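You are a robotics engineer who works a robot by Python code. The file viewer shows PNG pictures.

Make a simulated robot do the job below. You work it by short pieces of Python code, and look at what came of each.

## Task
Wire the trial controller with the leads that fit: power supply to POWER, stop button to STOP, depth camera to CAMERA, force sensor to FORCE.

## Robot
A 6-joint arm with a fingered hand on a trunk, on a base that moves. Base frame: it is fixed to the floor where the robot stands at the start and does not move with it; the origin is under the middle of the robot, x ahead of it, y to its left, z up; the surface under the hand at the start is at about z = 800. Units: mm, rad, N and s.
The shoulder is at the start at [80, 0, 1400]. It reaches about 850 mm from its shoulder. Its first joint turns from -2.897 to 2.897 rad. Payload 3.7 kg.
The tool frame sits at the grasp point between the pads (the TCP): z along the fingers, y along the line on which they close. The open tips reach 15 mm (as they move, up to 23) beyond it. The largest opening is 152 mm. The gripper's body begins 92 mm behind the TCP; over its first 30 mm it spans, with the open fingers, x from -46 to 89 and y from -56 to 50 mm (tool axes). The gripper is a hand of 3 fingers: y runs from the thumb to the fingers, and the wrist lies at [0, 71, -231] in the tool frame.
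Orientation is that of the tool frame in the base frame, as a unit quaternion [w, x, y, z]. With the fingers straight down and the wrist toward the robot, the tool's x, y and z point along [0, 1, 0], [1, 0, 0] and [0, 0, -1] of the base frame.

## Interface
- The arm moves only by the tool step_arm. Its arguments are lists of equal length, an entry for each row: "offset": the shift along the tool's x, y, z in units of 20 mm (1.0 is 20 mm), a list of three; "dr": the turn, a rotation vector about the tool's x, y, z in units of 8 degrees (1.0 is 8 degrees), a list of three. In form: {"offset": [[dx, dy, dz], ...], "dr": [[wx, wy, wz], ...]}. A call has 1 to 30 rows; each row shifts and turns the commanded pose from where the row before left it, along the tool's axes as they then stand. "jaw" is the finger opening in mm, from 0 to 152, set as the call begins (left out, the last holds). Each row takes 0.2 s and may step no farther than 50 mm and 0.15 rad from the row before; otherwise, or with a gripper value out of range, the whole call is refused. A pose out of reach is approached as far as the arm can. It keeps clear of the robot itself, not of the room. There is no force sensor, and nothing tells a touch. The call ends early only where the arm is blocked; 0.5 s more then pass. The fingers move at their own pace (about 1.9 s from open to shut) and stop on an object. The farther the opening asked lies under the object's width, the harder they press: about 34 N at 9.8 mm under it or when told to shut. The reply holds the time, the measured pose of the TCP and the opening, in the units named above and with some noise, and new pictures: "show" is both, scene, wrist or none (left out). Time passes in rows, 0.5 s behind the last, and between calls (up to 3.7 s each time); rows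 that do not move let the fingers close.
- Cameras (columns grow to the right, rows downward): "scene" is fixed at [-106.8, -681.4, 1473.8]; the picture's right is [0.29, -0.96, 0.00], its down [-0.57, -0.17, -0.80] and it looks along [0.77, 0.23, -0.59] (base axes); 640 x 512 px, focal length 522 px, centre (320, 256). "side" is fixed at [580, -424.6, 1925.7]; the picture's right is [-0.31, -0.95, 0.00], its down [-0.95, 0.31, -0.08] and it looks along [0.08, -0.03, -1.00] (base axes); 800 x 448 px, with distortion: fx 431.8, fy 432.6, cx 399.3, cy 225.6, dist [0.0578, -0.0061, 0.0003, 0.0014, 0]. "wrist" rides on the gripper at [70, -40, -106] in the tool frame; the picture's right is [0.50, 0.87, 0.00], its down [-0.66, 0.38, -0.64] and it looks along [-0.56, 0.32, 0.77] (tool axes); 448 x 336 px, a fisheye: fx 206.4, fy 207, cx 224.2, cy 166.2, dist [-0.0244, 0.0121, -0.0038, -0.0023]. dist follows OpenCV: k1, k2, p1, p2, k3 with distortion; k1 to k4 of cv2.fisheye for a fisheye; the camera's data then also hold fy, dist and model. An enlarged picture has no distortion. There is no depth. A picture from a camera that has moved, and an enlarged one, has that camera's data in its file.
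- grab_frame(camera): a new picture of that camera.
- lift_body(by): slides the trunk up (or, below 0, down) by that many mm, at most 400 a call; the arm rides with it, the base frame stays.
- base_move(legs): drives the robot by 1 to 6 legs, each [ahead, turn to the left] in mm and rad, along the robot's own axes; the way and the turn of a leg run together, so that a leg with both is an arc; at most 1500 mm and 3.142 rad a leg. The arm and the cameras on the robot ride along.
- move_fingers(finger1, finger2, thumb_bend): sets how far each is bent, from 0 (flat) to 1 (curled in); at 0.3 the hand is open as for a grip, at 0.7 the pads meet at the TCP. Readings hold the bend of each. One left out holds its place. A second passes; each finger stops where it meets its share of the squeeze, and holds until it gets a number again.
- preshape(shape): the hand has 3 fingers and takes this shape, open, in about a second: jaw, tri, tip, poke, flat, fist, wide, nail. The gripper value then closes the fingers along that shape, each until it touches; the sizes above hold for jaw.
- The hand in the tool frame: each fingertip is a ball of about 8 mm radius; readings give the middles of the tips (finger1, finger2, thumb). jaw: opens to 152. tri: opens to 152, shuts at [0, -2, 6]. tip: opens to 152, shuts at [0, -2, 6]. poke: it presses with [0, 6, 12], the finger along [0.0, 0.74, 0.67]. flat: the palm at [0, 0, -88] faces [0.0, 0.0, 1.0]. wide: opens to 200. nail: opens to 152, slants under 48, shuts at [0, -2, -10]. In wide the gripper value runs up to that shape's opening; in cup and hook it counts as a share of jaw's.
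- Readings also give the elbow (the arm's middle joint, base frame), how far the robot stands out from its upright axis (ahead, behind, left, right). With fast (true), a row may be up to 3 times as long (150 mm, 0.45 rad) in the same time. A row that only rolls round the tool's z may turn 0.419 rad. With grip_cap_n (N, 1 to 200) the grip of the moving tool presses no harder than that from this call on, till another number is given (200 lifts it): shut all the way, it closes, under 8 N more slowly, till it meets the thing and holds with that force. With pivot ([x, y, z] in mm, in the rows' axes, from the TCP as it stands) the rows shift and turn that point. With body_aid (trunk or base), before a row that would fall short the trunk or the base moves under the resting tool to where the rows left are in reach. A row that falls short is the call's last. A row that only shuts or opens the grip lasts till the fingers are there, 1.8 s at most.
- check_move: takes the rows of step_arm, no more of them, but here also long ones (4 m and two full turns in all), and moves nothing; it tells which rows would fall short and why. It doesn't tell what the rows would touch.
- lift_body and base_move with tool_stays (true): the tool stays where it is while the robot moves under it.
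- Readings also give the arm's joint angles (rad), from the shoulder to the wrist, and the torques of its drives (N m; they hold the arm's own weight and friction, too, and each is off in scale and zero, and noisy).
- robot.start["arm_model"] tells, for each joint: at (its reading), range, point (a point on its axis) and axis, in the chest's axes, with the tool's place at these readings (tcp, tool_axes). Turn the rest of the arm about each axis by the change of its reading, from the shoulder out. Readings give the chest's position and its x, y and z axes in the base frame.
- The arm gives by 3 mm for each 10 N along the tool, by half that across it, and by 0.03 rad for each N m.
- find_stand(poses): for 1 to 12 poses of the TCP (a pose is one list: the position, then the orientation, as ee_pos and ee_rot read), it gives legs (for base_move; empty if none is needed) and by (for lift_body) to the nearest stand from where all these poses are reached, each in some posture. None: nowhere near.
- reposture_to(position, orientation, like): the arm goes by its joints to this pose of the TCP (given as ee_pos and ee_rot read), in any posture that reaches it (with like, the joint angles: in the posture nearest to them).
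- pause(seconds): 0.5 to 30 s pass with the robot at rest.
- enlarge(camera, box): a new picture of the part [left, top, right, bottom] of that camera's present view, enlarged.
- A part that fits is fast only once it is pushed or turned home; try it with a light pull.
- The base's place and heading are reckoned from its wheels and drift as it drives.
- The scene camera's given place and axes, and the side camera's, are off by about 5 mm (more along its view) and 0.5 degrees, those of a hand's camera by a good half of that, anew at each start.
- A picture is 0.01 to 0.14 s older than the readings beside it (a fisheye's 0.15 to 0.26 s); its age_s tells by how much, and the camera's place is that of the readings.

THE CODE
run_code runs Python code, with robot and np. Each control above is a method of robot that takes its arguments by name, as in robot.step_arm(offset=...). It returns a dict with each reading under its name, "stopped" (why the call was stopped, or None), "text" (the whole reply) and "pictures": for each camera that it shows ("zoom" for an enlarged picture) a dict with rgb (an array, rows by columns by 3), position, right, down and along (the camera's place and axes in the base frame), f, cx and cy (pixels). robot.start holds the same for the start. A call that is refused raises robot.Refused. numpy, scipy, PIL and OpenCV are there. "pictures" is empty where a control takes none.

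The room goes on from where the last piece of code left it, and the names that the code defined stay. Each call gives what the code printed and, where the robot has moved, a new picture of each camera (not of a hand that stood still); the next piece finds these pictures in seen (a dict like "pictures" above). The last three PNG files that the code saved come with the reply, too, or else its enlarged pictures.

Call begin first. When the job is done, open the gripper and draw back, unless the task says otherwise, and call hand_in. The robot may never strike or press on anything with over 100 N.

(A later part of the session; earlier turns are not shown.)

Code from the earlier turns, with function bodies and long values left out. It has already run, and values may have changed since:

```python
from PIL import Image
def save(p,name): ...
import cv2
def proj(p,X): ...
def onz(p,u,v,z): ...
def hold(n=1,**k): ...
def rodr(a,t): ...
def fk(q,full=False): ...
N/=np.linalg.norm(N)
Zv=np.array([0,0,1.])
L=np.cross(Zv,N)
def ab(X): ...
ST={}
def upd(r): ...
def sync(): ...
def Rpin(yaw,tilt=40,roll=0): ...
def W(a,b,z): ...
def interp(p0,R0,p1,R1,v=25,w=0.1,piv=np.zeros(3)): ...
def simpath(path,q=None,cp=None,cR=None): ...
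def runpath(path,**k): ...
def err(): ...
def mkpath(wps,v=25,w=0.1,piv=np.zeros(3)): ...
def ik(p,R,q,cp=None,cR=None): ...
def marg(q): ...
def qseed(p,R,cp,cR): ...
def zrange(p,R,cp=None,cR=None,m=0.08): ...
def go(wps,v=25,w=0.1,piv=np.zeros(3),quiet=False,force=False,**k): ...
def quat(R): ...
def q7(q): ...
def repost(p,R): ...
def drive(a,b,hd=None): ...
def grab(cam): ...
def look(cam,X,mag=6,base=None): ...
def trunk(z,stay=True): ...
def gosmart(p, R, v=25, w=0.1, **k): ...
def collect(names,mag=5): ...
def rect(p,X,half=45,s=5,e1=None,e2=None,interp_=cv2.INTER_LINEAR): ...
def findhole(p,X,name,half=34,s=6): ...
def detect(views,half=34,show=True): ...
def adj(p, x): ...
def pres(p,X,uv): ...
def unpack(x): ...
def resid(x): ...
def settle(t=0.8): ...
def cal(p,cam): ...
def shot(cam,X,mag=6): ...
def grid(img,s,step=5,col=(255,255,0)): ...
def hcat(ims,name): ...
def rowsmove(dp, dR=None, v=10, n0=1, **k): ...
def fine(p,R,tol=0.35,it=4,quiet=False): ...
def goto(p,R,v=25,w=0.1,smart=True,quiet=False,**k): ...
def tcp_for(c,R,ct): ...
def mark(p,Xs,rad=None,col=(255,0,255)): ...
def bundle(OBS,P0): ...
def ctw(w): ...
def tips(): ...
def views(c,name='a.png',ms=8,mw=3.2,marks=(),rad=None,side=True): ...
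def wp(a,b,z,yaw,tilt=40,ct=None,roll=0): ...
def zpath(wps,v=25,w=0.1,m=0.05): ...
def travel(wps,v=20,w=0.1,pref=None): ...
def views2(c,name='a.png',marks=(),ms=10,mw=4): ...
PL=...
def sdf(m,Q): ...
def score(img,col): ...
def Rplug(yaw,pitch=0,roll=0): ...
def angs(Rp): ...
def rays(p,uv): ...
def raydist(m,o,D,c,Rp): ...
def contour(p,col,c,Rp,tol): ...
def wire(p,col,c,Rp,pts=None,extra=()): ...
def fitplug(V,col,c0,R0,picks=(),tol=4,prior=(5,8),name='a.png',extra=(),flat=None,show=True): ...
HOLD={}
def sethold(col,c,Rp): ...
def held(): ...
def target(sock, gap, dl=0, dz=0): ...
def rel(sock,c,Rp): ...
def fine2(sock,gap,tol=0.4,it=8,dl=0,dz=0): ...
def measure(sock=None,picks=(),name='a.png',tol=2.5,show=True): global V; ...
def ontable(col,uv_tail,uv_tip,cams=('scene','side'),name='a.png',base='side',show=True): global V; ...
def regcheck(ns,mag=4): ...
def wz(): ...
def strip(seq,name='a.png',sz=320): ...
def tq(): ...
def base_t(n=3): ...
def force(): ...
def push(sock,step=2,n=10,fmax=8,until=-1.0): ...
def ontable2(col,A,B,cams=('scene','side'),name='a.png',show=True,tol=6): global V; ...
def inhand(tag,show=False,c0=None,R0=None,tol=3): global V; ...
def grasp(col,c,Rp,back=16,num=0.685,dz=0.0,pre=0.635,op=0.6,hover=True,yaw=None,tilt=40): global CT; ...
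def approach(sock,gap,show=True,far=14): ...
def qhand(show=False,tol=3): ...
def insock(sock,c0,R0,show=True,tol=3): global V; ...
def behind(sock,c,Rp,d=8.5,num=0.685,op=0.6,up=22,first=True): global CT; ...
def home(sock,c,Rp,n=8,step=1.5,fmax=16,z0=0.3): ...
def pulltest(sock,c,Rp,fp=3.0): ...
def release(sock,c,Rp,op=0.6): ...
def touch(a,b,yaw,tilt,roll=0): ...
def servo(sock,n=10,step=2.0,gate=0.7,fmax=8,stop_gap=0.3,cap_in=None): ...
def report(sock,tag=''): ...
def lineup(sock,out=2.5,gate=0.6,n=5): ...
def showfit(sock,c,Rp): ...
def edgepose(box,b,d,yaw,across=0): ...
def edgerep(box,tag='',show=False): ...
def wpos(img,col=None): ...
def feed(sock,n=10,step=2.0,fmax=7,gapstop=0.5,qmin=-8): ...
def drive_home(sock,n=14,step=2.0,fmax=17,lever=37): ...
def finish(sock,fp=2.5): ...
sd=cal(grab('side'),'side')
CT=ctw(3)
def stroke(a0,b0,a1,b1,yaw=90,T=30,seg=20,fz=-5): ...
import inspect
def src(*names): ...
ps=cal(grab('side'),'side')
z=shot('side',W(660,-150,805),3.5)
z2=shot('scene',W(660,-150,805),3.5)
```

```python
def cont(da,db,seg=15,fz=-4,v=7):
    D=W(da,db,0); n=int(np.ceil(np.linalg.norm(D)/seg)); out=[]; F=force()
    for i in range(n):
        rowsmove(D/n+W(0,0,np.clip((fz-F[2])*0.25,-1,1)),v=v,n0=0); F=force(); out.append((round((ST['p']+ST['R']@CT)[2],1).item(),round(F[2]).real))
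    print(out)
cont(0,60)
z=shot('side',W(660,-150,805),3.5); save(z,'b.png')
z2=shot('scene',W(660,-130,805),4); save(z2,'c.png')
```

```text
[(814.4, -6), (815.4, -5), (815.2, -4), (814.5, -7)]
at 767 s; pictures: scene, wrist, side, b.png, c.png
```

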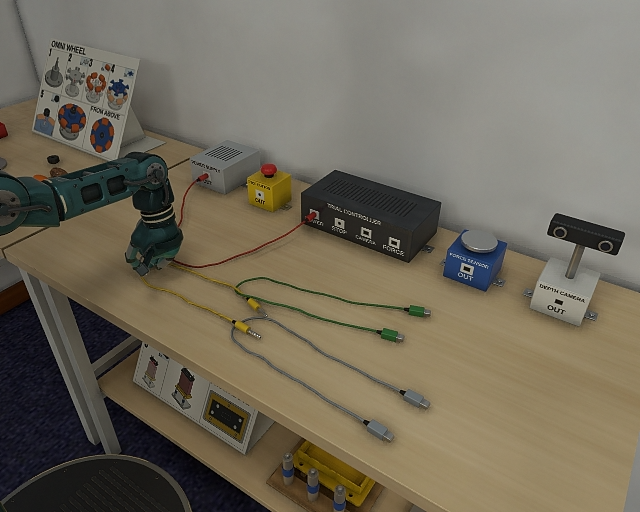

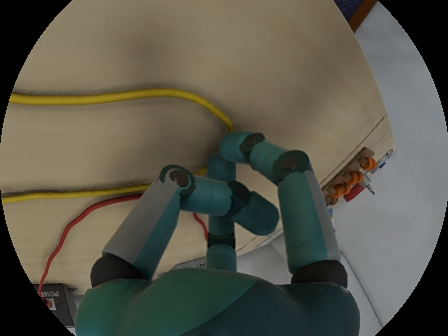

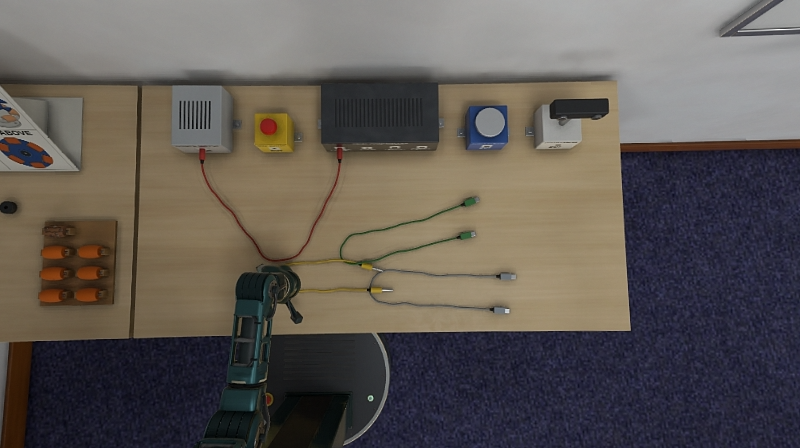

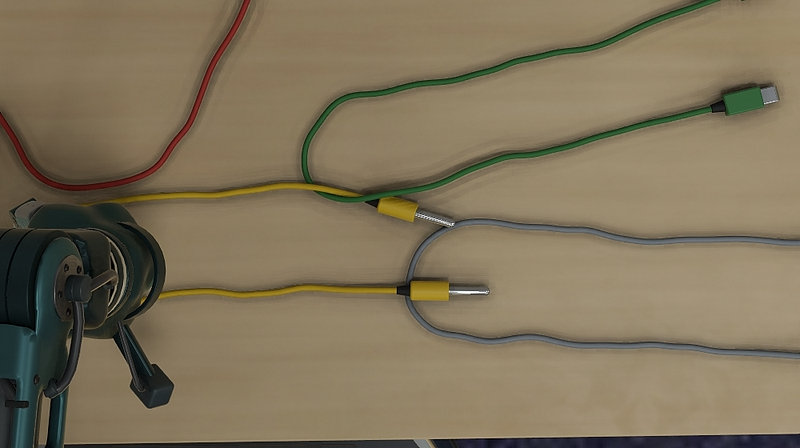

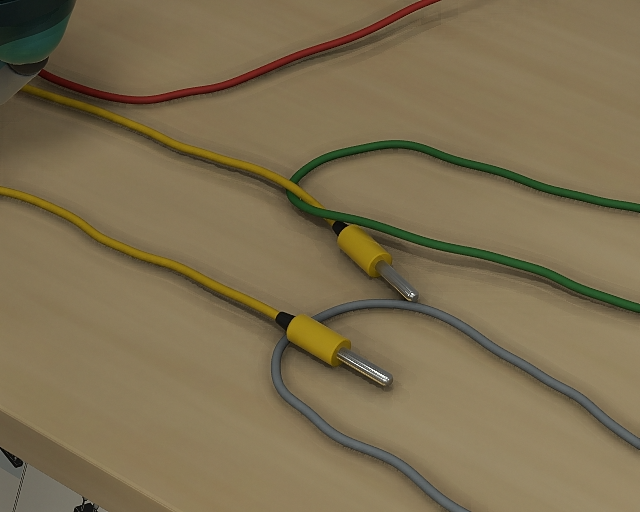

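```python
sync(); rowsmove(W(0,-4,8),v=8,n0=0); rowsmove(W(0,0,40),v=15,n0=0)
Z0=np.zeros(3)
print(zpath([wp(600,0,930,0,0,ct=Z0)],20,0.1)[::5])
travel([wp(600,0,930,0,0,ct=Z0)])
upd(robot.preshape(shape='nail')); print(ST['r']['fingertips'],ST['r']['finger_gap'])
for j in (48,34,24,14,0,26):
    sync(); rowsmove(Z0,n0=1,jaw=j,grip_cap_n=20); settle(0.8); print(j,ST['r']['fingertips'],ST['r']['finger_gap'],ST['r'].get('bend'))
v=views2(ST['p'],'a.png',ms=5,mw=2)
```

```text
[]
Traceback (most recent call last):
  File "code99", line 4, in <module>
    travel([wp(600,0,930,0,0,ct=Z0)])
    ~~~~~~^^^^^^^^^^^^^^^^^^^^^^^^^^^
  File "code32", line 16, in travel
    if not ok: raise RuntimeError('no trunk height')
               ^^^^^^^^^^^^^^^^^^^^^^^^^^^^^^^^^^^^^
RuntimeError: no trunk height
at 769 s; pictures: scene, wrist, side
```

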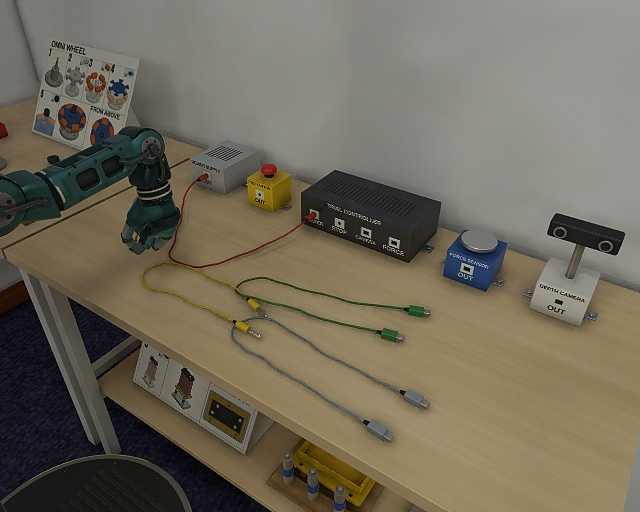

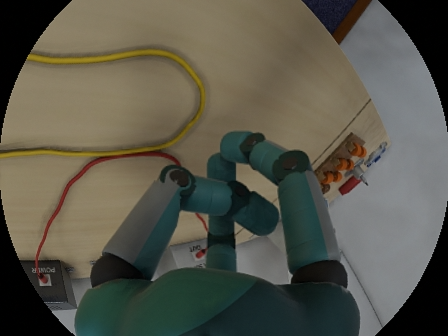

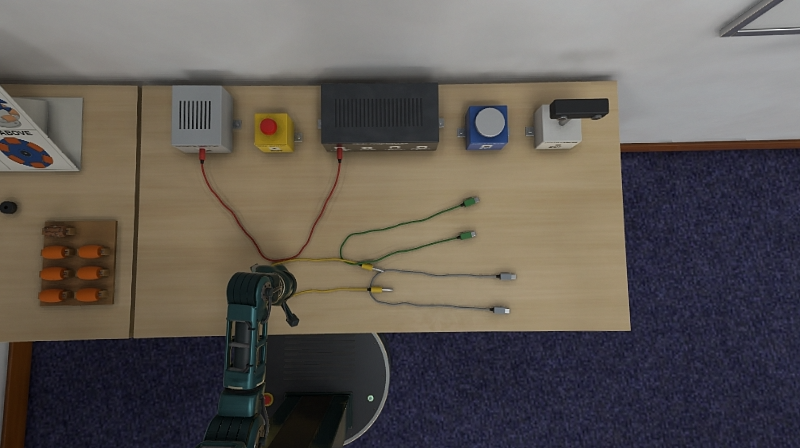

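```python
ps=cal(grab('side'),'side')
for n,uv in dict(Y1=(369,267),Y2=(377,290),G1=(470,202),G2=(465,236),Gr1=(505,276),Gr2=(499,310)).items():
    X=onz(ps,*uv,811); print(n,ab(X))
    for yaw,t in[(0,0),(20,0),(180,0),(-90,40),(-70,40)]:
        print('   ',yaw,t,[zrange(*wp(*ab(X)[:2],z,yaw,t,ct=Z0),m=0.04) for z in (812,850,950)])
for X in [(880,82),(880,-153),(750,0)]:
    print(X,[zrange(*wp(*X,830,yaw,0,ct=Z0),m=0.04) for yaw in (0,45,90,-90)])
print(ST['q'],ab(ST['p']))
```

```text
Y1 [ 669.79 -154.24  811.  ]
    0 0 [(np.int64(1410), np.int64(1430)), (np.int64(1440), np.int64(1470)), None]
    20 0 [(np.int64(1390), np.int64(1450)), (np.int64(1430), np.int64(1470)), None]
    180 0 [(np.int64(1260), np.int64(1470)), (np.int64(1250), np.int64(1470)), (np.int64(1280), np.int64(1470))]
    -90 40 [(np.int64(1300), np.int64(1470)), (np.int64(1340), np.int64(1470)), (np.int64(1440), np.int64(1470))]
    -70 40 [(np.int64(1310), np.int64(1470)), (np.int64(1340), np.int64(1470)), (np.int64(1440), np.int64(1470))]
Y2 [ 611.17 -174.5   811.  ]
    0 0 [(np.int64(1420), np.int64(1470)), (np.int64(1460), np.int64(1470)), None]
    20 0 [(np.int64(1400), np.int64(1470)), (np.int64(1430), np.int64(1470)), None]
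    180 0 [(np.int64(1270), np.int64(1470)), (np.int64(1260), np.int64(1470)), (np.int64(1310), np.int64(1470))]
    -90 40 [(np.int64(1310), np.int64(1470)), (np.int64(1350), np.int64(1470)), (np.int64(1450), np.int64(1470))]
    -70 40 [(np.int64(1310), np.int64(1470)), (np.int64(1350), np.int64(1470)), (np.int64(1450), np.int64(1470))]
G1 [ 835.44 -417.93  811.  ]
    0 0 [None, None, None]
    20 0 [None, None, None]
    180 0 [None, None, None]
    -90 40 [None, None, None]
    -70 40 [None, None, None]
G2 [ 747.07 -402.93  811.  ]
    0 0 [None, None, None]
    20 0 [None, None, None]
    180 0 [(np.int64(1000), np.int64(1220)), (np.int64(1000), np.int64(1250)), (np.int64(1010), np.int64(1350))]
    -90 40 [(np.int64(1130), np.int64(1270)), (np.int64(1170), np.int64(1310)), (np.int64(1270), np.int64(1410))]
    -70 40 [(np.int64(1160), np.int64(1310)), (np.int64(1200), np.int64(1350)), (np.int64(1300), np.int64(1450))]
Gr1 [ 643.82 -502.42  811.  ]
    0 0 [None, None, None]
    20 0 [None, None, None]
    180 0 [None, None, None]
    -90 40 [(np.int64(1110), np.int64(1250)), (np.int64(1150), np.int64(1280)), (np.int64(1250), np.int64(1380))]
    -70 40 [(np.int64(1140), np.int64(1280)), (np.int64(1170), np.int64(1310)), (np.int64(1270), np.int64(1410))]
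Gr2 [ 558.45 -484.22  811.  ]
    0 0 [None, None, None]
    20 0 [(np.int64(1000), np.int64(1120)), (np.int64(1000), np.int64(1160)), (np.int64(1100), np.int64(1260))]
    180 0 [(np.int64(1010), np.int64(1240)), (np.int64(1000), np.int64(1280)), (np.int64(1000), np.int64(1380))]
    -90 40 [(np.int64(1200), np.int64(1360)), (np.int64(1240), np.int64(1400)), (np.int64(1340), np.int64(1470))]
    -70 40 [(np.int64(1210), np.int64(1370)), (np.int64(1250), np.int64(1410)), (np.int64(1350), np.int64(1470))]
(880, 82) [None, None, (np.int64(1170), np.int64(1320)), (np.int64(1160), np.int64(1320))]
(880, -153) [None, None, (np.int64(1010), np.int64(1280)), None]
(750, 0) [(np.int64(1410), np.int64(1420)), (np.int64(1390), np.int64(1450)), (np.int64(1260), np.int64(1470)), (np.int64(1330), np.int64(1470))]
[ 0.06 -0.01  1.68 -0.18 -1.65 -1.65] [634.82 104.36 862.3 ]
at 769 s; pictures: none, as the robot has not moved
```

```python
travel([wp(720,40,900,90,25,ct=Z0),wp(720,0,900,0,25,ct=Z0),wp(700,-60,900,-90,20,ct=Z0)],v=25,w=0.14)
travel([wp(650,-120,910,-179,0,ct=Z0)],v=25,w=0.14,pref=1320)
upd(robot.preshape(shape='nail')); print(ST['r']['fingertips'],ST['r']['finger_gap'])
for j in (48,34,24,14,0,26):
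    sync(); rowsmove(Z0,n0=1,jaw=j,grip_cap_n=20); settle(0.8); print(j,ST['r']['fingertips'],ST['r']['finger_gap'],ST['r'].get('bend'))
v=views2(ST['p'],'a.png',ms=5,mw=2)
```

```text
Traceback (most recent call last):
  File "code102", line 1, in <module>
    travel([wp(720,40,900,90,25,ct=Z0),wp(720,0,900,0,25,ct=Z0),wp(700,-60,900,-90,20,ct=Z0)],v=25,w=0.14)
    ~~~~~~^^^^^^^^^^^^^^^^^^^^^^^^^^^^^^^^^^^^^^^^^^^^^^^^^^^^^^^^^^^^^^^^^^^^^^^^^^^^^^^^^^^^^^^^^^^^^^^^
  File "code32", line 16, in travel
    if not ok: raise RuntimeError('no trunk height')
               ^^^^^^^^^^^^^^^^^^^^^^^^^^^^^^^^^^^^^
RuntimeError: no trunk height
at 769 s; pictures: none, as the robot has not moved
```

```python
def zr(wps,w=0.14):
    ok=zpath(wps,25,w); return (int(ok[0]),int(ok[-1])) if ok else None
for t in (25,35,45):
  for a in (680,720,760,800):
    print(t,a,zr([wp(a,40,890,90,t,ct=Z0)]),zr([wp(a,40,890,90,t,ct=Z0),wp(a,0,890,0,t,ct=Z0)]),zr([wp(a,40,890,90,t,ct=Z0),wp(a,0,890,0,t,ct=Z0),wp(700,-60,890,-90,t,ct=Z0)]))
```

```text
25 680 (1380, 1470) (1470, 1470) (1470, 1470)
25 720 (1370, 1470) (1470, 1470) (1470, 1470)
25 760 (1370, 1470) (1450, 1470) (1460, 1470)
25 800 (1370, 1470) (1430, 1470) (1440, 1470)
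35 680 (1380, 1470) (1420, 1470) (1420, 1470)
35 720 (1370, 1470) (1420, 1470) (1420, 1470)
35 760 (1370, 1470) (1410, 1470) (1410, 1470)
35 800 (1370, 1470) (1400, 1470) (1400, 1470)
45 680 (1370, 1470) (1380, 1470) (1380, 1470)
45 720 (1370, 1470) (1370, 1470) (1370, 1470)
45 760 (1370, 1470) (1370, 1470) (1370, 1470)
45 800 (1370, 1460) (1370, 1460) (1370, 1460)
at 769 s; pictures: none, as the robot has not moved
```

```python
travel([wp(740,40,890,90,40,ct=Z0),wp(740,0,890,0,40,ct=Z0),wp(700,-60,890,-90,40,ct=Z0)],v=25,w=0.14)
travel([wp(650,-120,910,-179,0,ct=Z0)],v=25,w=0.14,pref=1320)
upd(robot.preshape(shape='nail')); print(ST['r']['fingertips'],ST['r']['finger_gap'])
for j in (48,34,24,14,0,26):
    sync(); rowsmove(Z0,n0=1,jaw=j,grip_cap_n=20); settle(0.8); print(j,ST['r']['fingertips'],ST['r']['finger_gap'],ST['r'].get('bend'))
v=views2(ST['p'],'a.png',ms=5,mw=2)
```

```text
at [696.83 -59.98 889.5 ] err [-3.17  0.02 -0.5 ] [ 0.11 -0.19 -0.42] q [ 0.09  0.19  1.49  0.   -1.67  1.48] chest z 1448.3
trunk 1403.3 None err [-0.41  0.29  0.3 ] [ 0.04 -0.02  0.27]
at [ 651.77 -118.91  911.6 ] err [1.77 1.09 1.6 ] [ 0.25 -0.04 -0.2 ] q [ 0.66  0.06  1.94  0.42 -1.43  2.53] chest z 1403.2
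[[72.1, 41.0, 7.4], [-71.4, 40.7, 7.3], [-0.5, -82.9, 7.6]] 142.9
48 [[27.9, 16.1, -10.4], [-28.6, 16.3, -10.5], [0.1, -33.2, -10.0]] 48.8 [0.62, 0.62, 0.48]
34 [[21.7, 12.9, -10.1], [-22.1, 12.5, -10.4], [0.0, -25.0, -9.5]] 33.1 [0.67, 0.67, 0.53]
24 [[17.1, 10.0, -10.1], [-17.1, 10.4, -9.2], [-0.1, -19.9, -10.7]] 22.6 [0.7, 0.7, 0.56]
14 [[12.5, 7.7, -9.7], [-13.4, 7.4, -9.8], [0.0, -14.8, -10.2]] 14.5 [0.72, 0.72, 0.58]
0 [[5.9, 3.2, -10.1], [-6.3, 3.5, -9.8], [-0.1, -6.1, -10.4]] 0.2 [0.75, 0.76, 0.9]
26 [[17.9, 10.2, -9.4], [-17.9, 9.8, -9.6], [0.4, -21.9, -10.1]] 23.9 [0.69, 0.7, 0.55]
at 794 s; pictures: scene, wrist, side, a.png
```

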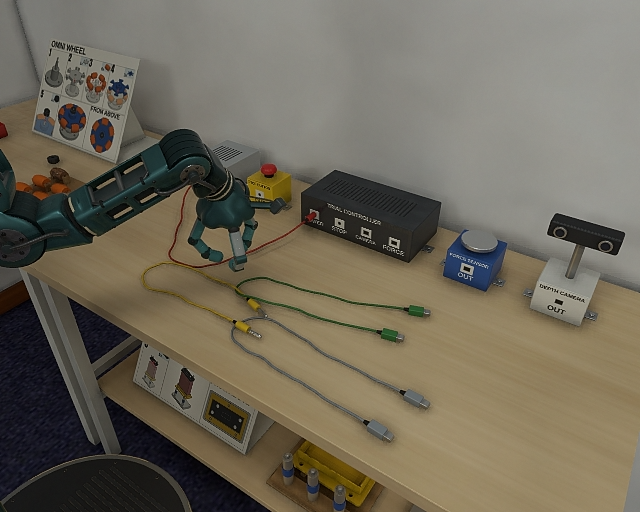

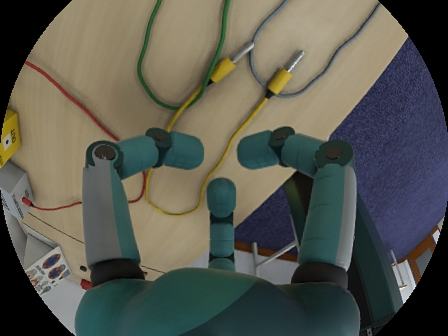

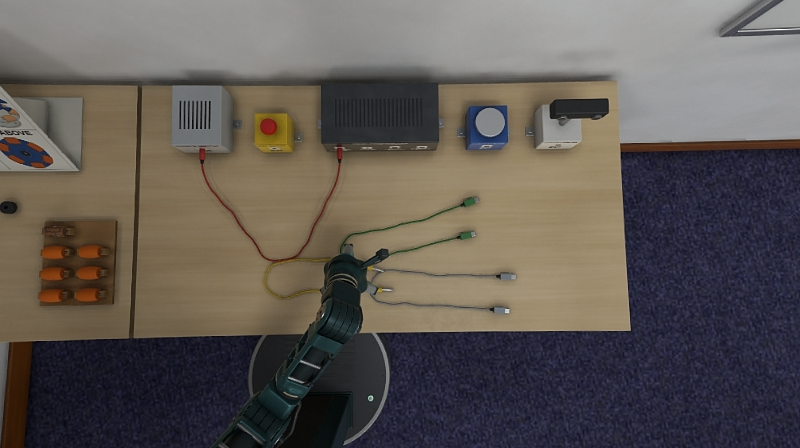

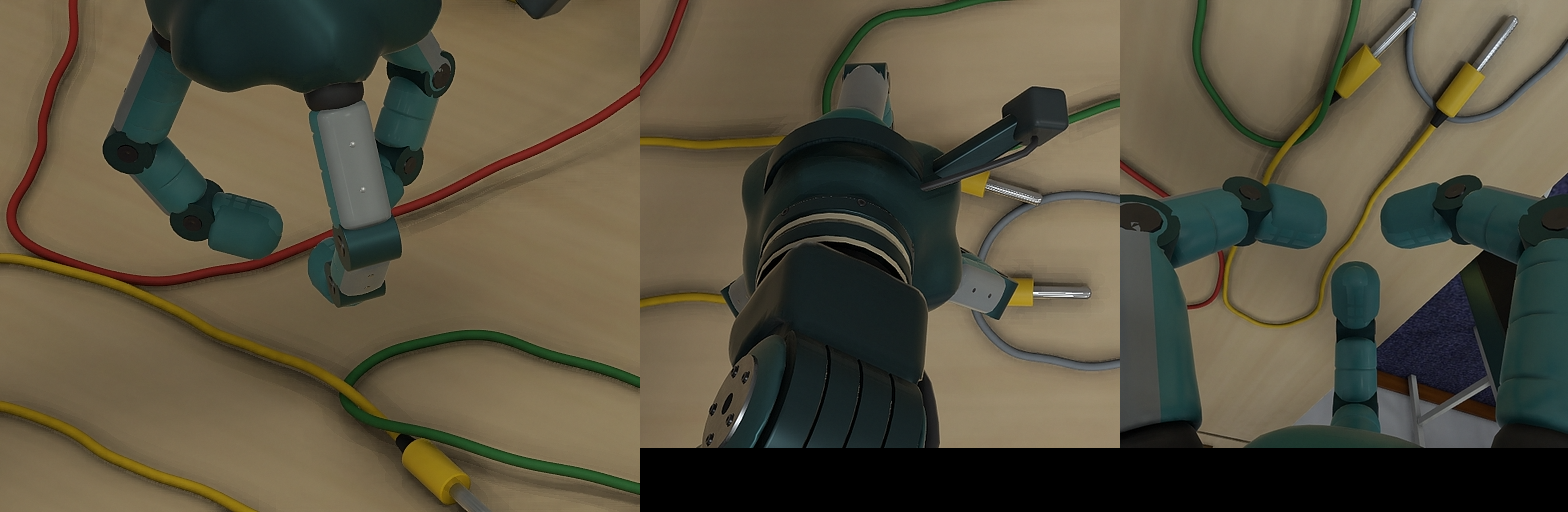

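```python
pw=cal(grab('wrist'),'wrist')
A=onz(pw,268,97,811);B=onz(pw,302,52,810); print(ab(A),ab(B))
cY2,RY2=ontable2('yellow',A,B,cams=('scene','side','wrist'),name='a.png')
A=onz(pw,208,84,811);B=onz(pw,253,44,810); print(ab(A),ab(B))
cY1,RY1=ontable2('yellow',A,B,cams=('scene','side','wrist'),name='b.png')
```

```text
[ 610.4  -151.19  811.  ] [ 609.97 -214.83  810.  ]
yellow face [ 610.95 -188.14  811.13] tip [ 610.79 -217.63  810.38] yaw/pitch/roll [-90.31  -1.46   0.  ] sd [0.15 0.13 0.19 0.61 0.51 0.51]
[ 673.43 -130.15  811.  ] [ 656.56 -191.16  810.  ]
yellow face [ 665.34 -165.05  811.49] tip [ 657.32 -193.42  810.61] yaw/pitch/roll [-105.78   -1.7    -0.  ] sd [0.16 0.14 0.22 0.62 0.55 0.51]
at 794 s; pictures: a.png, b.png
```

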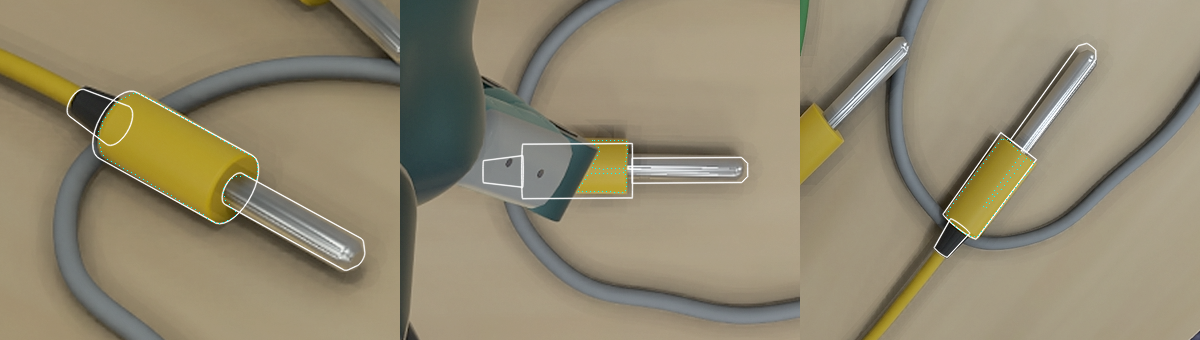

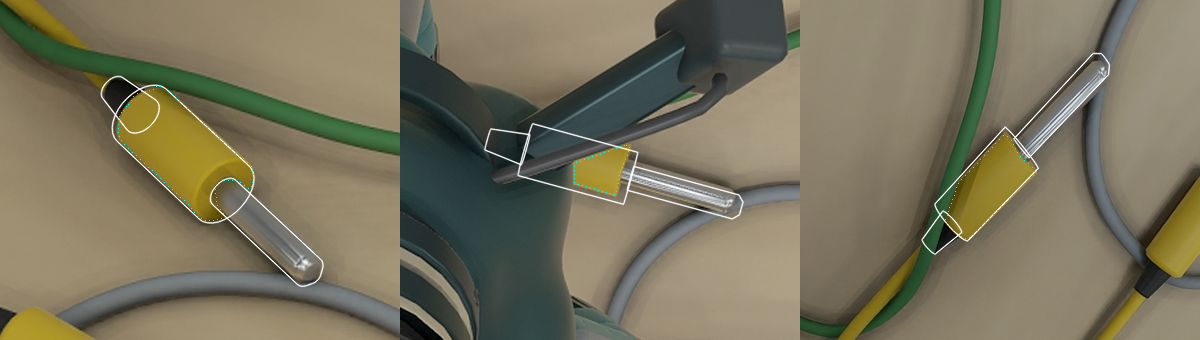

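```python
Xc=W(685,-190,812)
pS=shot('scene',Xc,7); pW=shot('wrist',Xc,3); pD=shot('side',Xc,7)
def cordfit(ps_,col,b,arange,zs=np.arange(803,826,0.5)):
    aa=np.arange(*arange,0.5); A,Zz=np.meshgrid(aa,zs); P=A.ravel()[:,None]*N+b*L+Zz.ravel()[:,None]*Zv; tot=np.ones(len(P))
    for p in ps_:
        m=(score(p['rgb'],col)>0).astype(np.uint8); dt=cv2.distanceTransform(m,cv2.DIST_L2,3); dt=cv2.GaussianBlur(dt,(0,0),1.5)
        uv=proj(p,P).astype(np.float32)-0.5; tot*=cv2.remap(dt,uv[None,:,0],uv[None,:,1],cv2.INTER_LINEAR)[0]
    i=tot.argmax(); return A.ravel()[i],Zz.ravel()[i]-802.9,tot[i]
for b in range(-120,-260,-10): print(b,np.round(cordfit([pS,pW],'green',b,(660,725)),1))
hcat([pS['rgb'],pW['rgb']],'a.png')
```

```text
-120 [675.   13.6  19.9]
-130 [676.   15.6  26.3]
-140 [678.   16.6  23. ]
-150 [679.5  17.6  24.2]
-160 [680.5  18.1  25.7]
-170 [682.   18.1  24.7]
-180 [685.   17.1  25.1]
-190 [689.   16.1  27.3]
-200 [694.5  14.6  28.7]
-210 [698.5  13.6  30.1]
-220 [702.   12.1  31.1]
-230 [705.   11.1  36.1]
-240 [660.    0.1   0. ]
-250 [660.    0.1   0. ]
at 794 s; pictures: a.png
```

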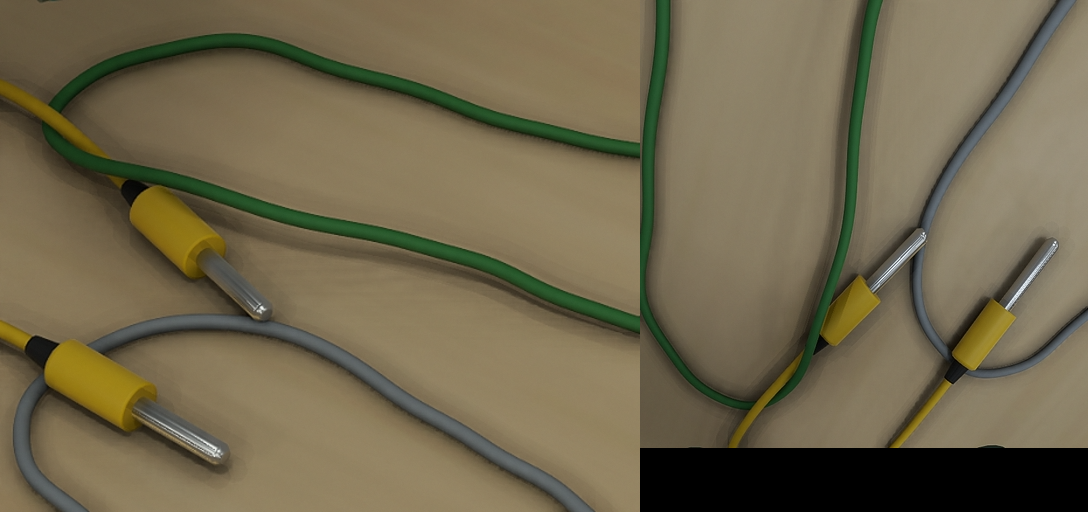

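```python
CN=np.array([0,-5.,-10.])
def ntips(): return [ST['p']+ST['R']@np.array(t) for t in ST['r']['fingertips']]
def nshow(c,name='a.png',ms=8,mw=3):
    return views2(c,name,marks=ntips(),ms=ms,mw=mw)
CT=CN.copy()
G=cY2-RY2[:,0]*11; g=ab(G); yN=angs(RY2)[0]-90; print(g,yN)
rowsmove(Z0,n0=0,jaw=32)
travel([wp(g[0],g[1],835,yN,0)],v=20); settle(0.5); fine(*wp(g[0],g[1],830,yN,0),tol=0.8)
print([ab(t) for t in ntips()])
v=nshow(G)
```

```text
[ 611.01 -177.14  811.41] -180.31422529589548
at [ 605.51 -179.36  824.5 ] err [-0.5  -2.25 -0.5 ] [0.46 0.23 0.23] q [ 0.89  0.06  1.61  0.56 -1.25  2.18] chest z 1403.2
fine 3 [ 0.49 -1.72  0.1 ] [-0.16 -0.02  0.29] q [ 0.89  0.05  1.6   0.56 -1.22  2.17]
[array([ 594.79, -199.91,  828.95]), array([ 594.  , -157.31,  830.03]), array([ 630.49, -178.32,  830.31])]
at 800 s; pictures: scene, wrist, side, a.png
```

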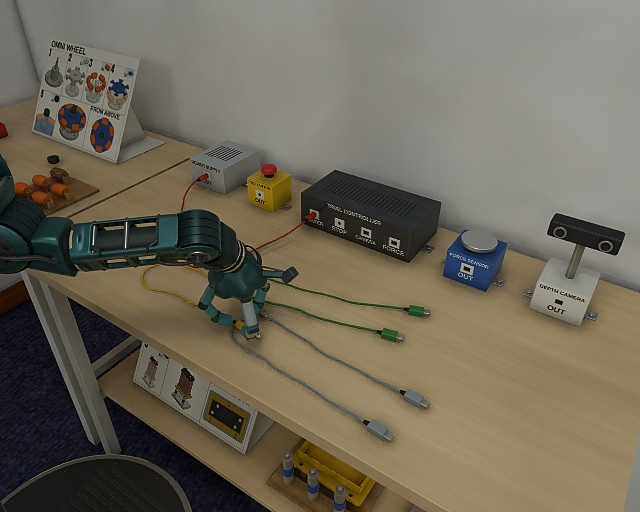

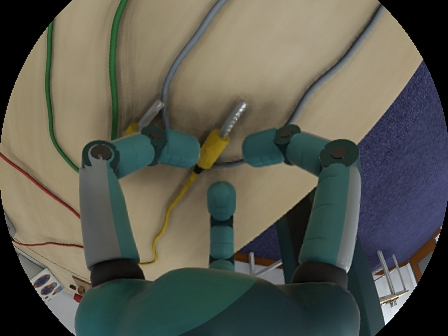

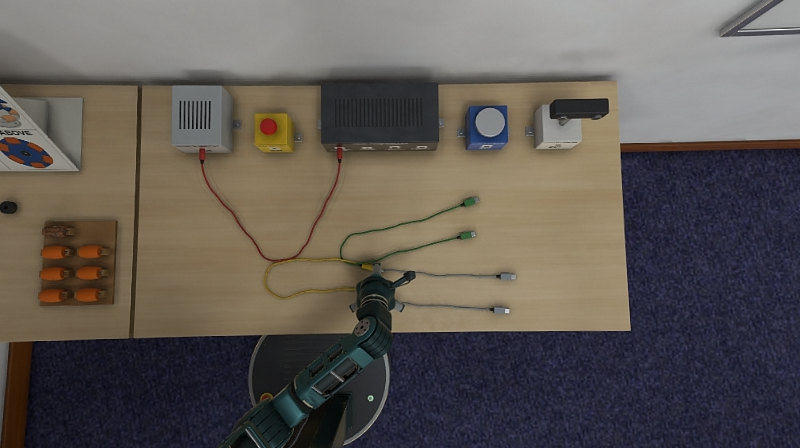

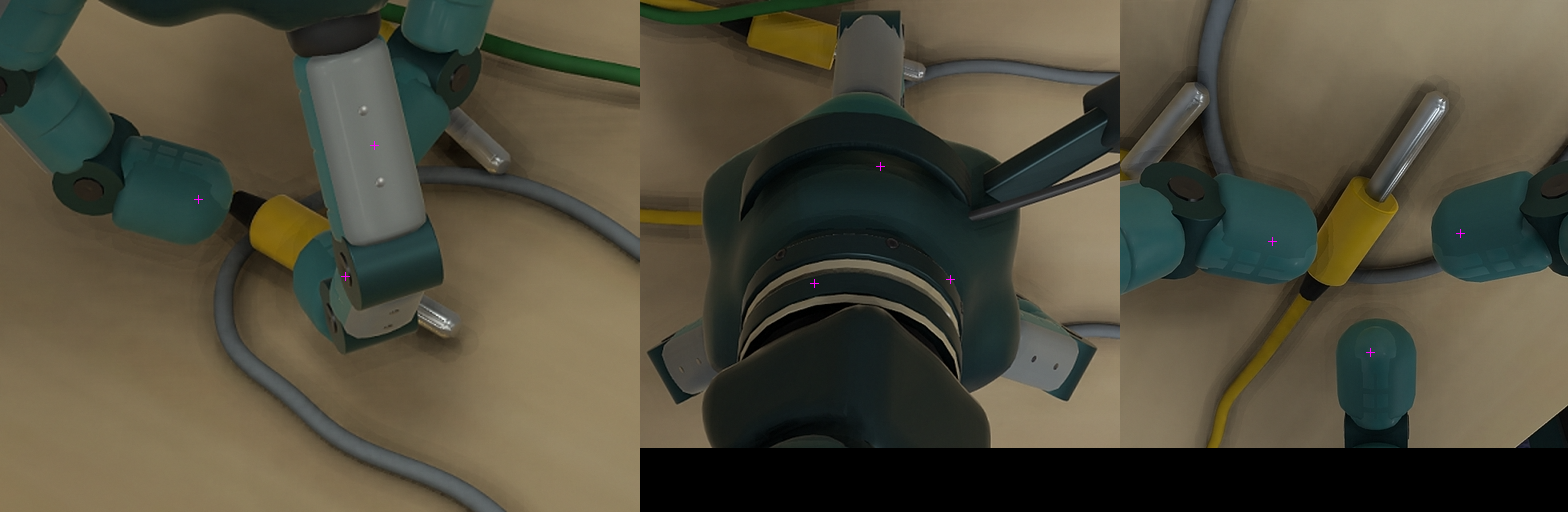

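```python
def ndown(zmin=808,fz=-3,step=1.5):
    base_t(2)
    for i in range(14):
        rowsmove(W(0,0,-step),n0=2); F=force(); z=(ST['p']+ST['R']@CT)[2]
        if F[2]<fz or z<zmin: break
    print('down',round(z,1),F.round(1)); return z
rowsmove(Z0,n0=0,jaw=30)
go([wp(g[0]+0.5,-190,826,yN,0),wp(g[0]+0.5,-190,819,yN,0)],v=6,piv=CT); settle(0.5)
z=ndown()
print([ab(t) for t in ntips()])
v=nshow(G)
```

```text
at [ 606.26 -191.3   808.8 ] err [-0.25 -1.32 -0.2 ] [-0.16 -0.02  0.29] q [ 0.92  0.08  1.51  0.58 -1.19  2.12] chest z 1403.2
down 809.3 [ 0.6 -1.6 -5.1]
[array([ 595.38, -211.48,  809.2 ]), array([ 595.7 , -171.58,  809.  ]), array([ 630.39, -191.1 ,  809.4 ])]
at 807 s; pictures: scene, wrist, side, a.png
```

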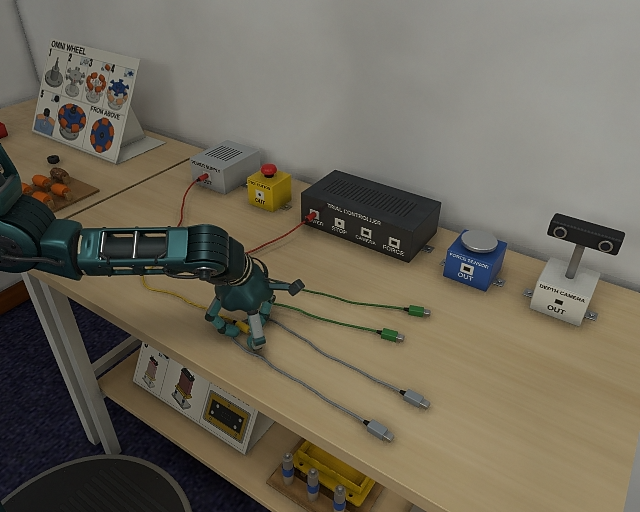

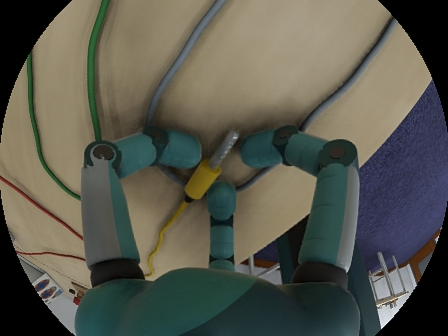

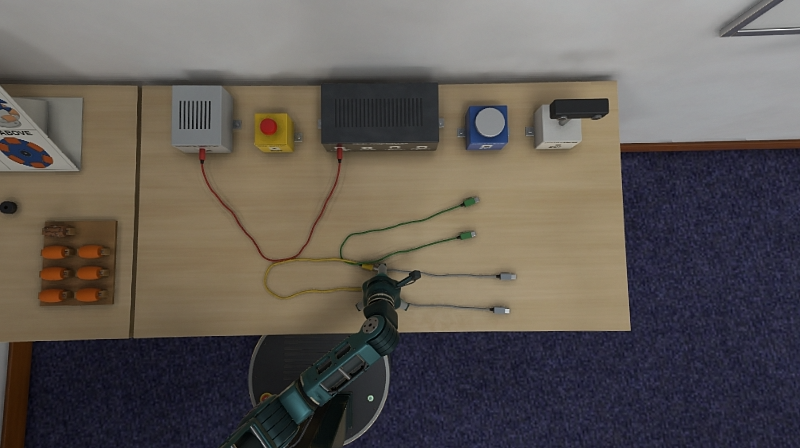

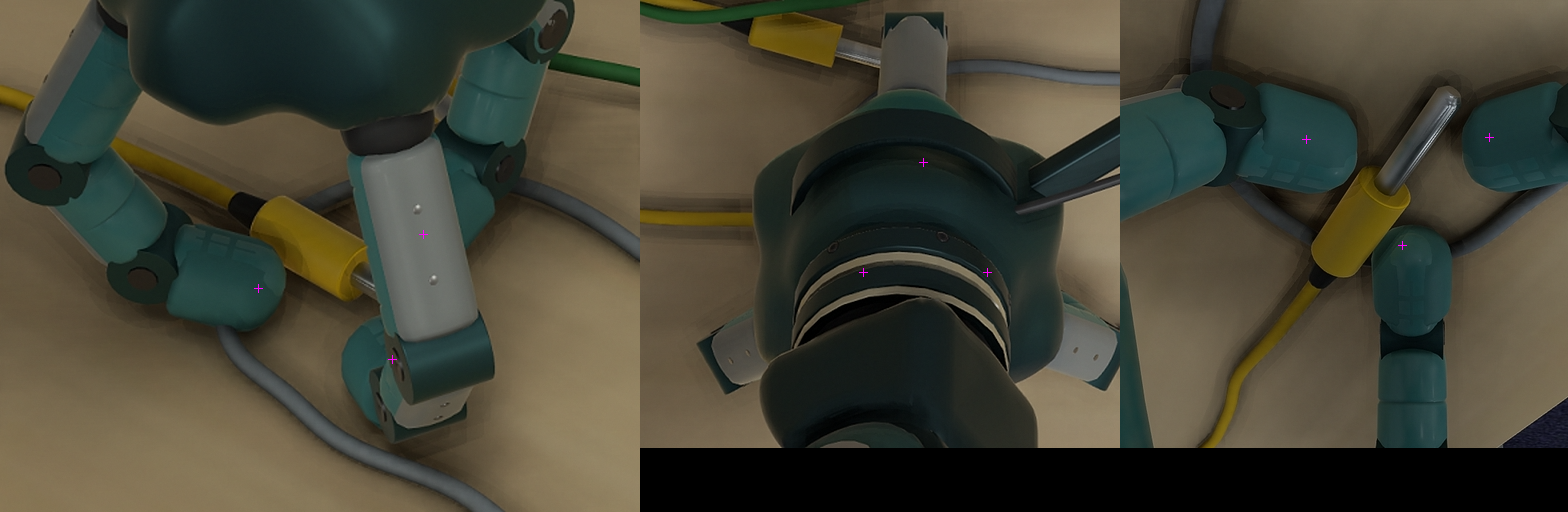

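```python
rowsmove(W(-1.5,0,1.5),n0=1); print(force())
rowsmove(W(0,28,0),v=5,n0=2); print(force())
rowsmove(W(1,-12,0),v=5,n0=2); print(force())
print([ab(t) for t in ntips()])
v=nshow(G)
HOLD['col']='yellow'; c,Rp=inhand('tbl',show=False,c0=cY2,R0=RY2)
```

```text
[ 0.11 -0.67 -2.57]
[ 0.14  0.13 -2.96]
[ 1.6  -0.3  -3.46]
[array([ 594.08, -195.23,  809.95]), array([ 594.9 , -155.33,  809.22]), array([ 629.09, -174.84,  810.23])]
yellow face [ 612.9  -180.02  807.25] tip [ 613.15 -209.2   802.95] yaw/pitch/roll [-89.52  -8.38   0.07] sd [0.23 0.32 0.71 2.07 0.85 0.91]
  > tbl t 810.6 tips in plug frame [ -5.18 -18.37   1.61] sep 39.9 tipz [-9.9 -9.1]
at 811 s; pictures: scene, wrist, side, a.png
```

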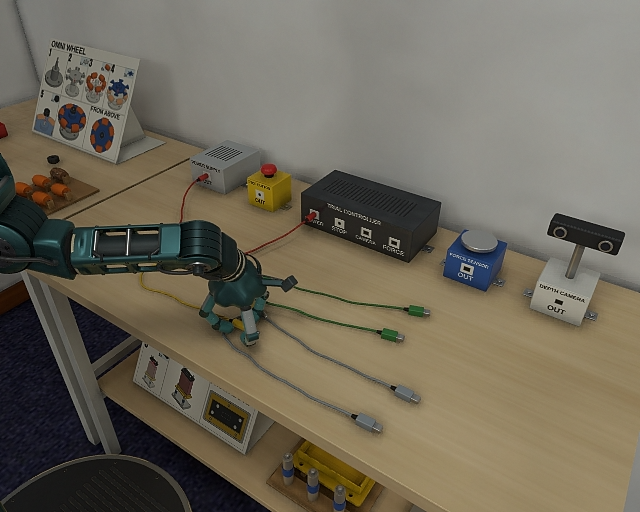

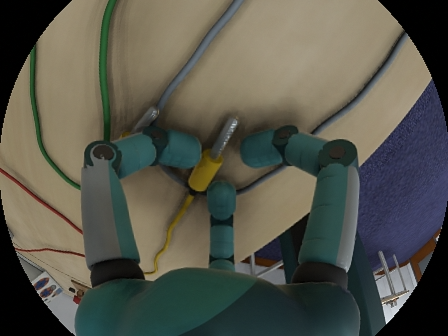

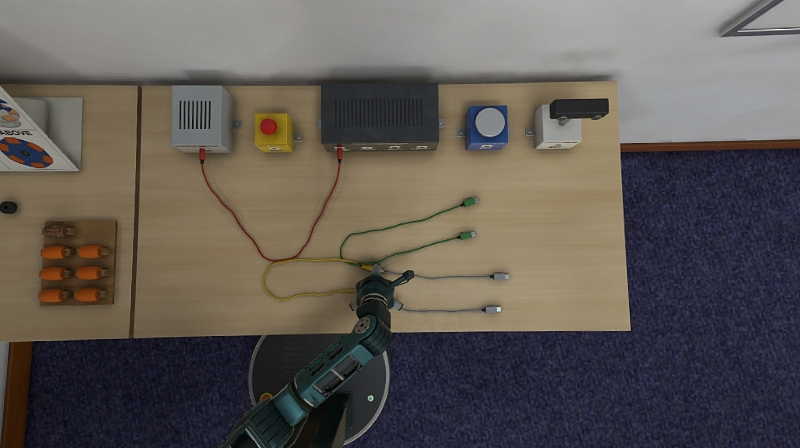

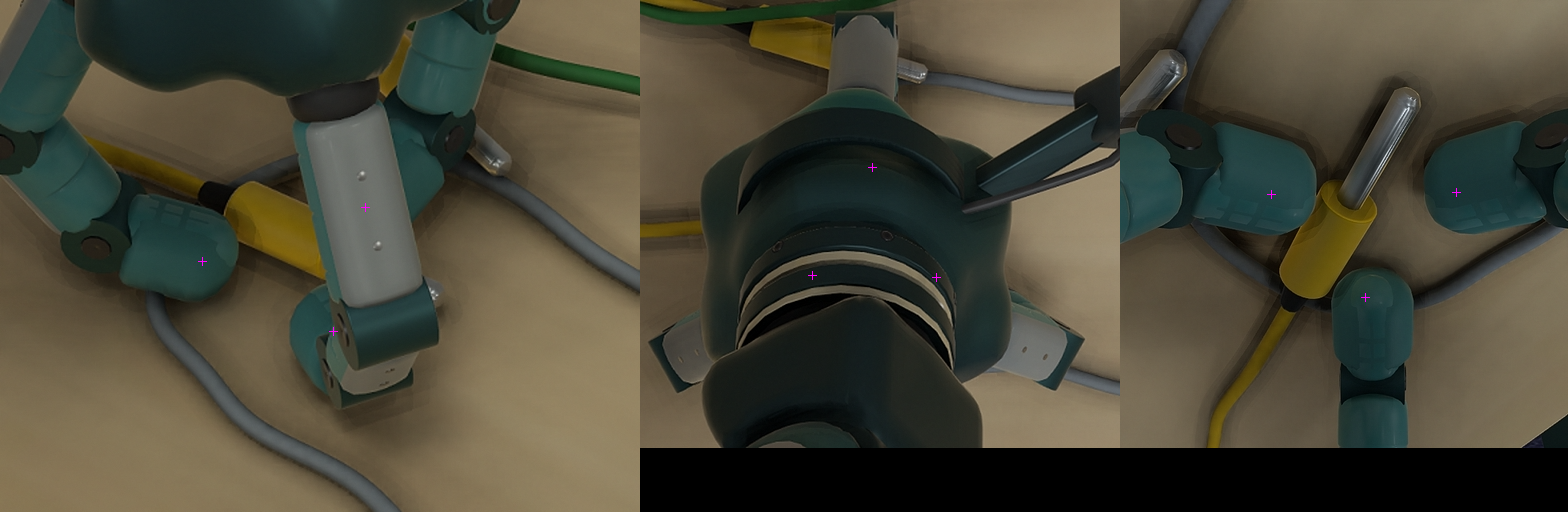

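```python
rowsmove(Z0,n0=0,jaw=34); rowsmove(W(0,0,24),v=8,n0=2)
cY2,RY2=ontable2('yellow',W(613,-137,810),W(613,-204,810),cams=('scene','wrist'),name='a.png')
```

```text
yellow face [ 612.99 -178.84  810.57] tip [ 614.68 -208.29  810.11] yaw/pitch/roll [-86.71  -0.91   0.02] sd [0.15 0.22 0.25 0.68 0.52 0.55]
at 812 s; pictures: scene, wrist, side, a.png
```

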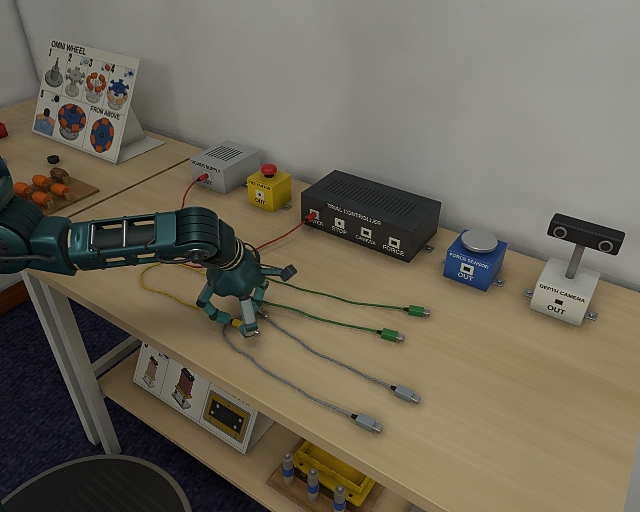

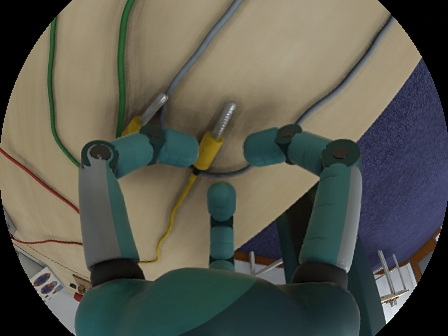

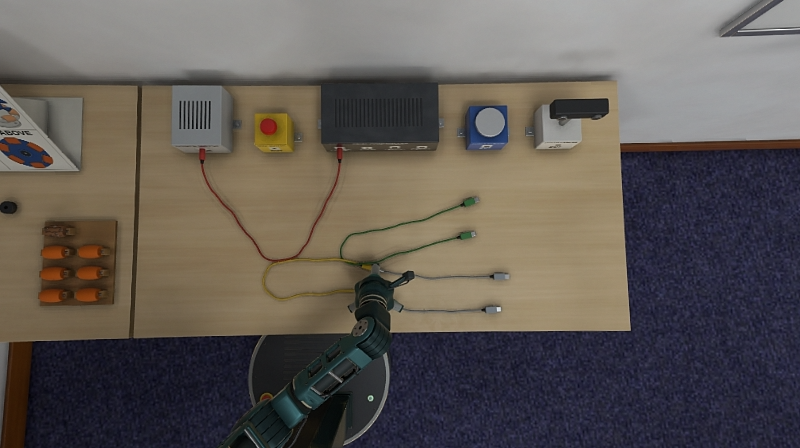

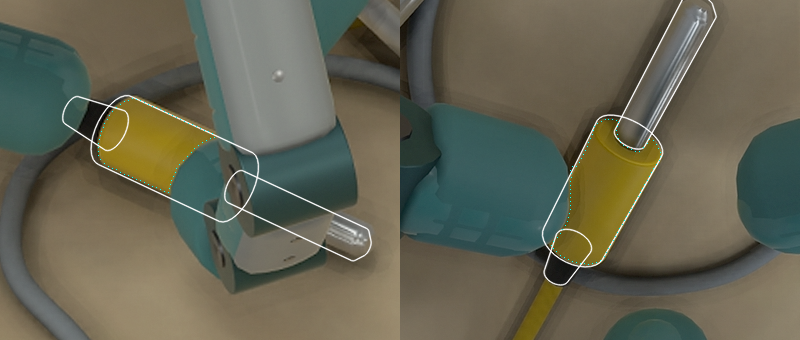

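```python
yN=-177.5
rowsmove(Z0,n0=0,jaw=31)
go([wp(613,-176,826,yN,0),wp(613,-176,816,yN,0)],v=6,piv=CT); settle(0.5)
z=ndown(fz=-2.5)
rowsmove(W(0,9.5,0.5),v=5,n0=2); print([ab(t) for t in ntips()])
rowsmove(Z0,n0=1,jaw=0,grip_cap_n=6); settle(1.0); print(ST['r']['fingertips'],ST['r']['finger_gap'],force())
rowsmove(W(0,0,10),v=5,n0=2); print(ST['r']['fingertips'],ST['r']['finger_gap'],force())
c,Rp=inhand('lifted',show=False,c0=cY2+W(0,0,8),R0=RY2,tol=4)
v=nshow(c)
```

```text
at [ 608.13 -177.38  804.9 ] err [ 0.13 -1.16 -1.1 ] [0.16 0.03 0.02] q [ 0.89  0.07  1.52  0.59 -1.2   2.1 ] chest z 1403.2
down 808.7 [ 1.3  1.1 -2.7]
[array([ 597.  , -188.17,  808.75]), array([ 595.4 , -147.31,  809.16]), array([ 632.22, -165.2 ,  808.99])]
[[11.8, 7.2, -9.1], [-11.7, 6.4, -12.1], [0.1, -18.0, -8.7]] 16.8 [ 0.94  0.35 -2.53]
[[12.3, 7.0, -10.8], [-11.7, 6.4, -12.1], [-0.7, -18.5, -9.0]] 16.7 [ 0.5  -0.08 -2.39]
yellow face [ 612.36 -177.46  821.37] tip [ 611.32 -206.93  822.28] yaw/pitch/roll [-92.03   1.78   0.06] sd [0.33 0.3  0.6  1.46 0.66 1.09]
  > lifted t 822.2 tips in plug frame [-10.11 -10.99  -0.89] sep 24.0 tipz [-10.8 -12.1]
at 822 s; pictures: scene, wrist, side, a.png
```

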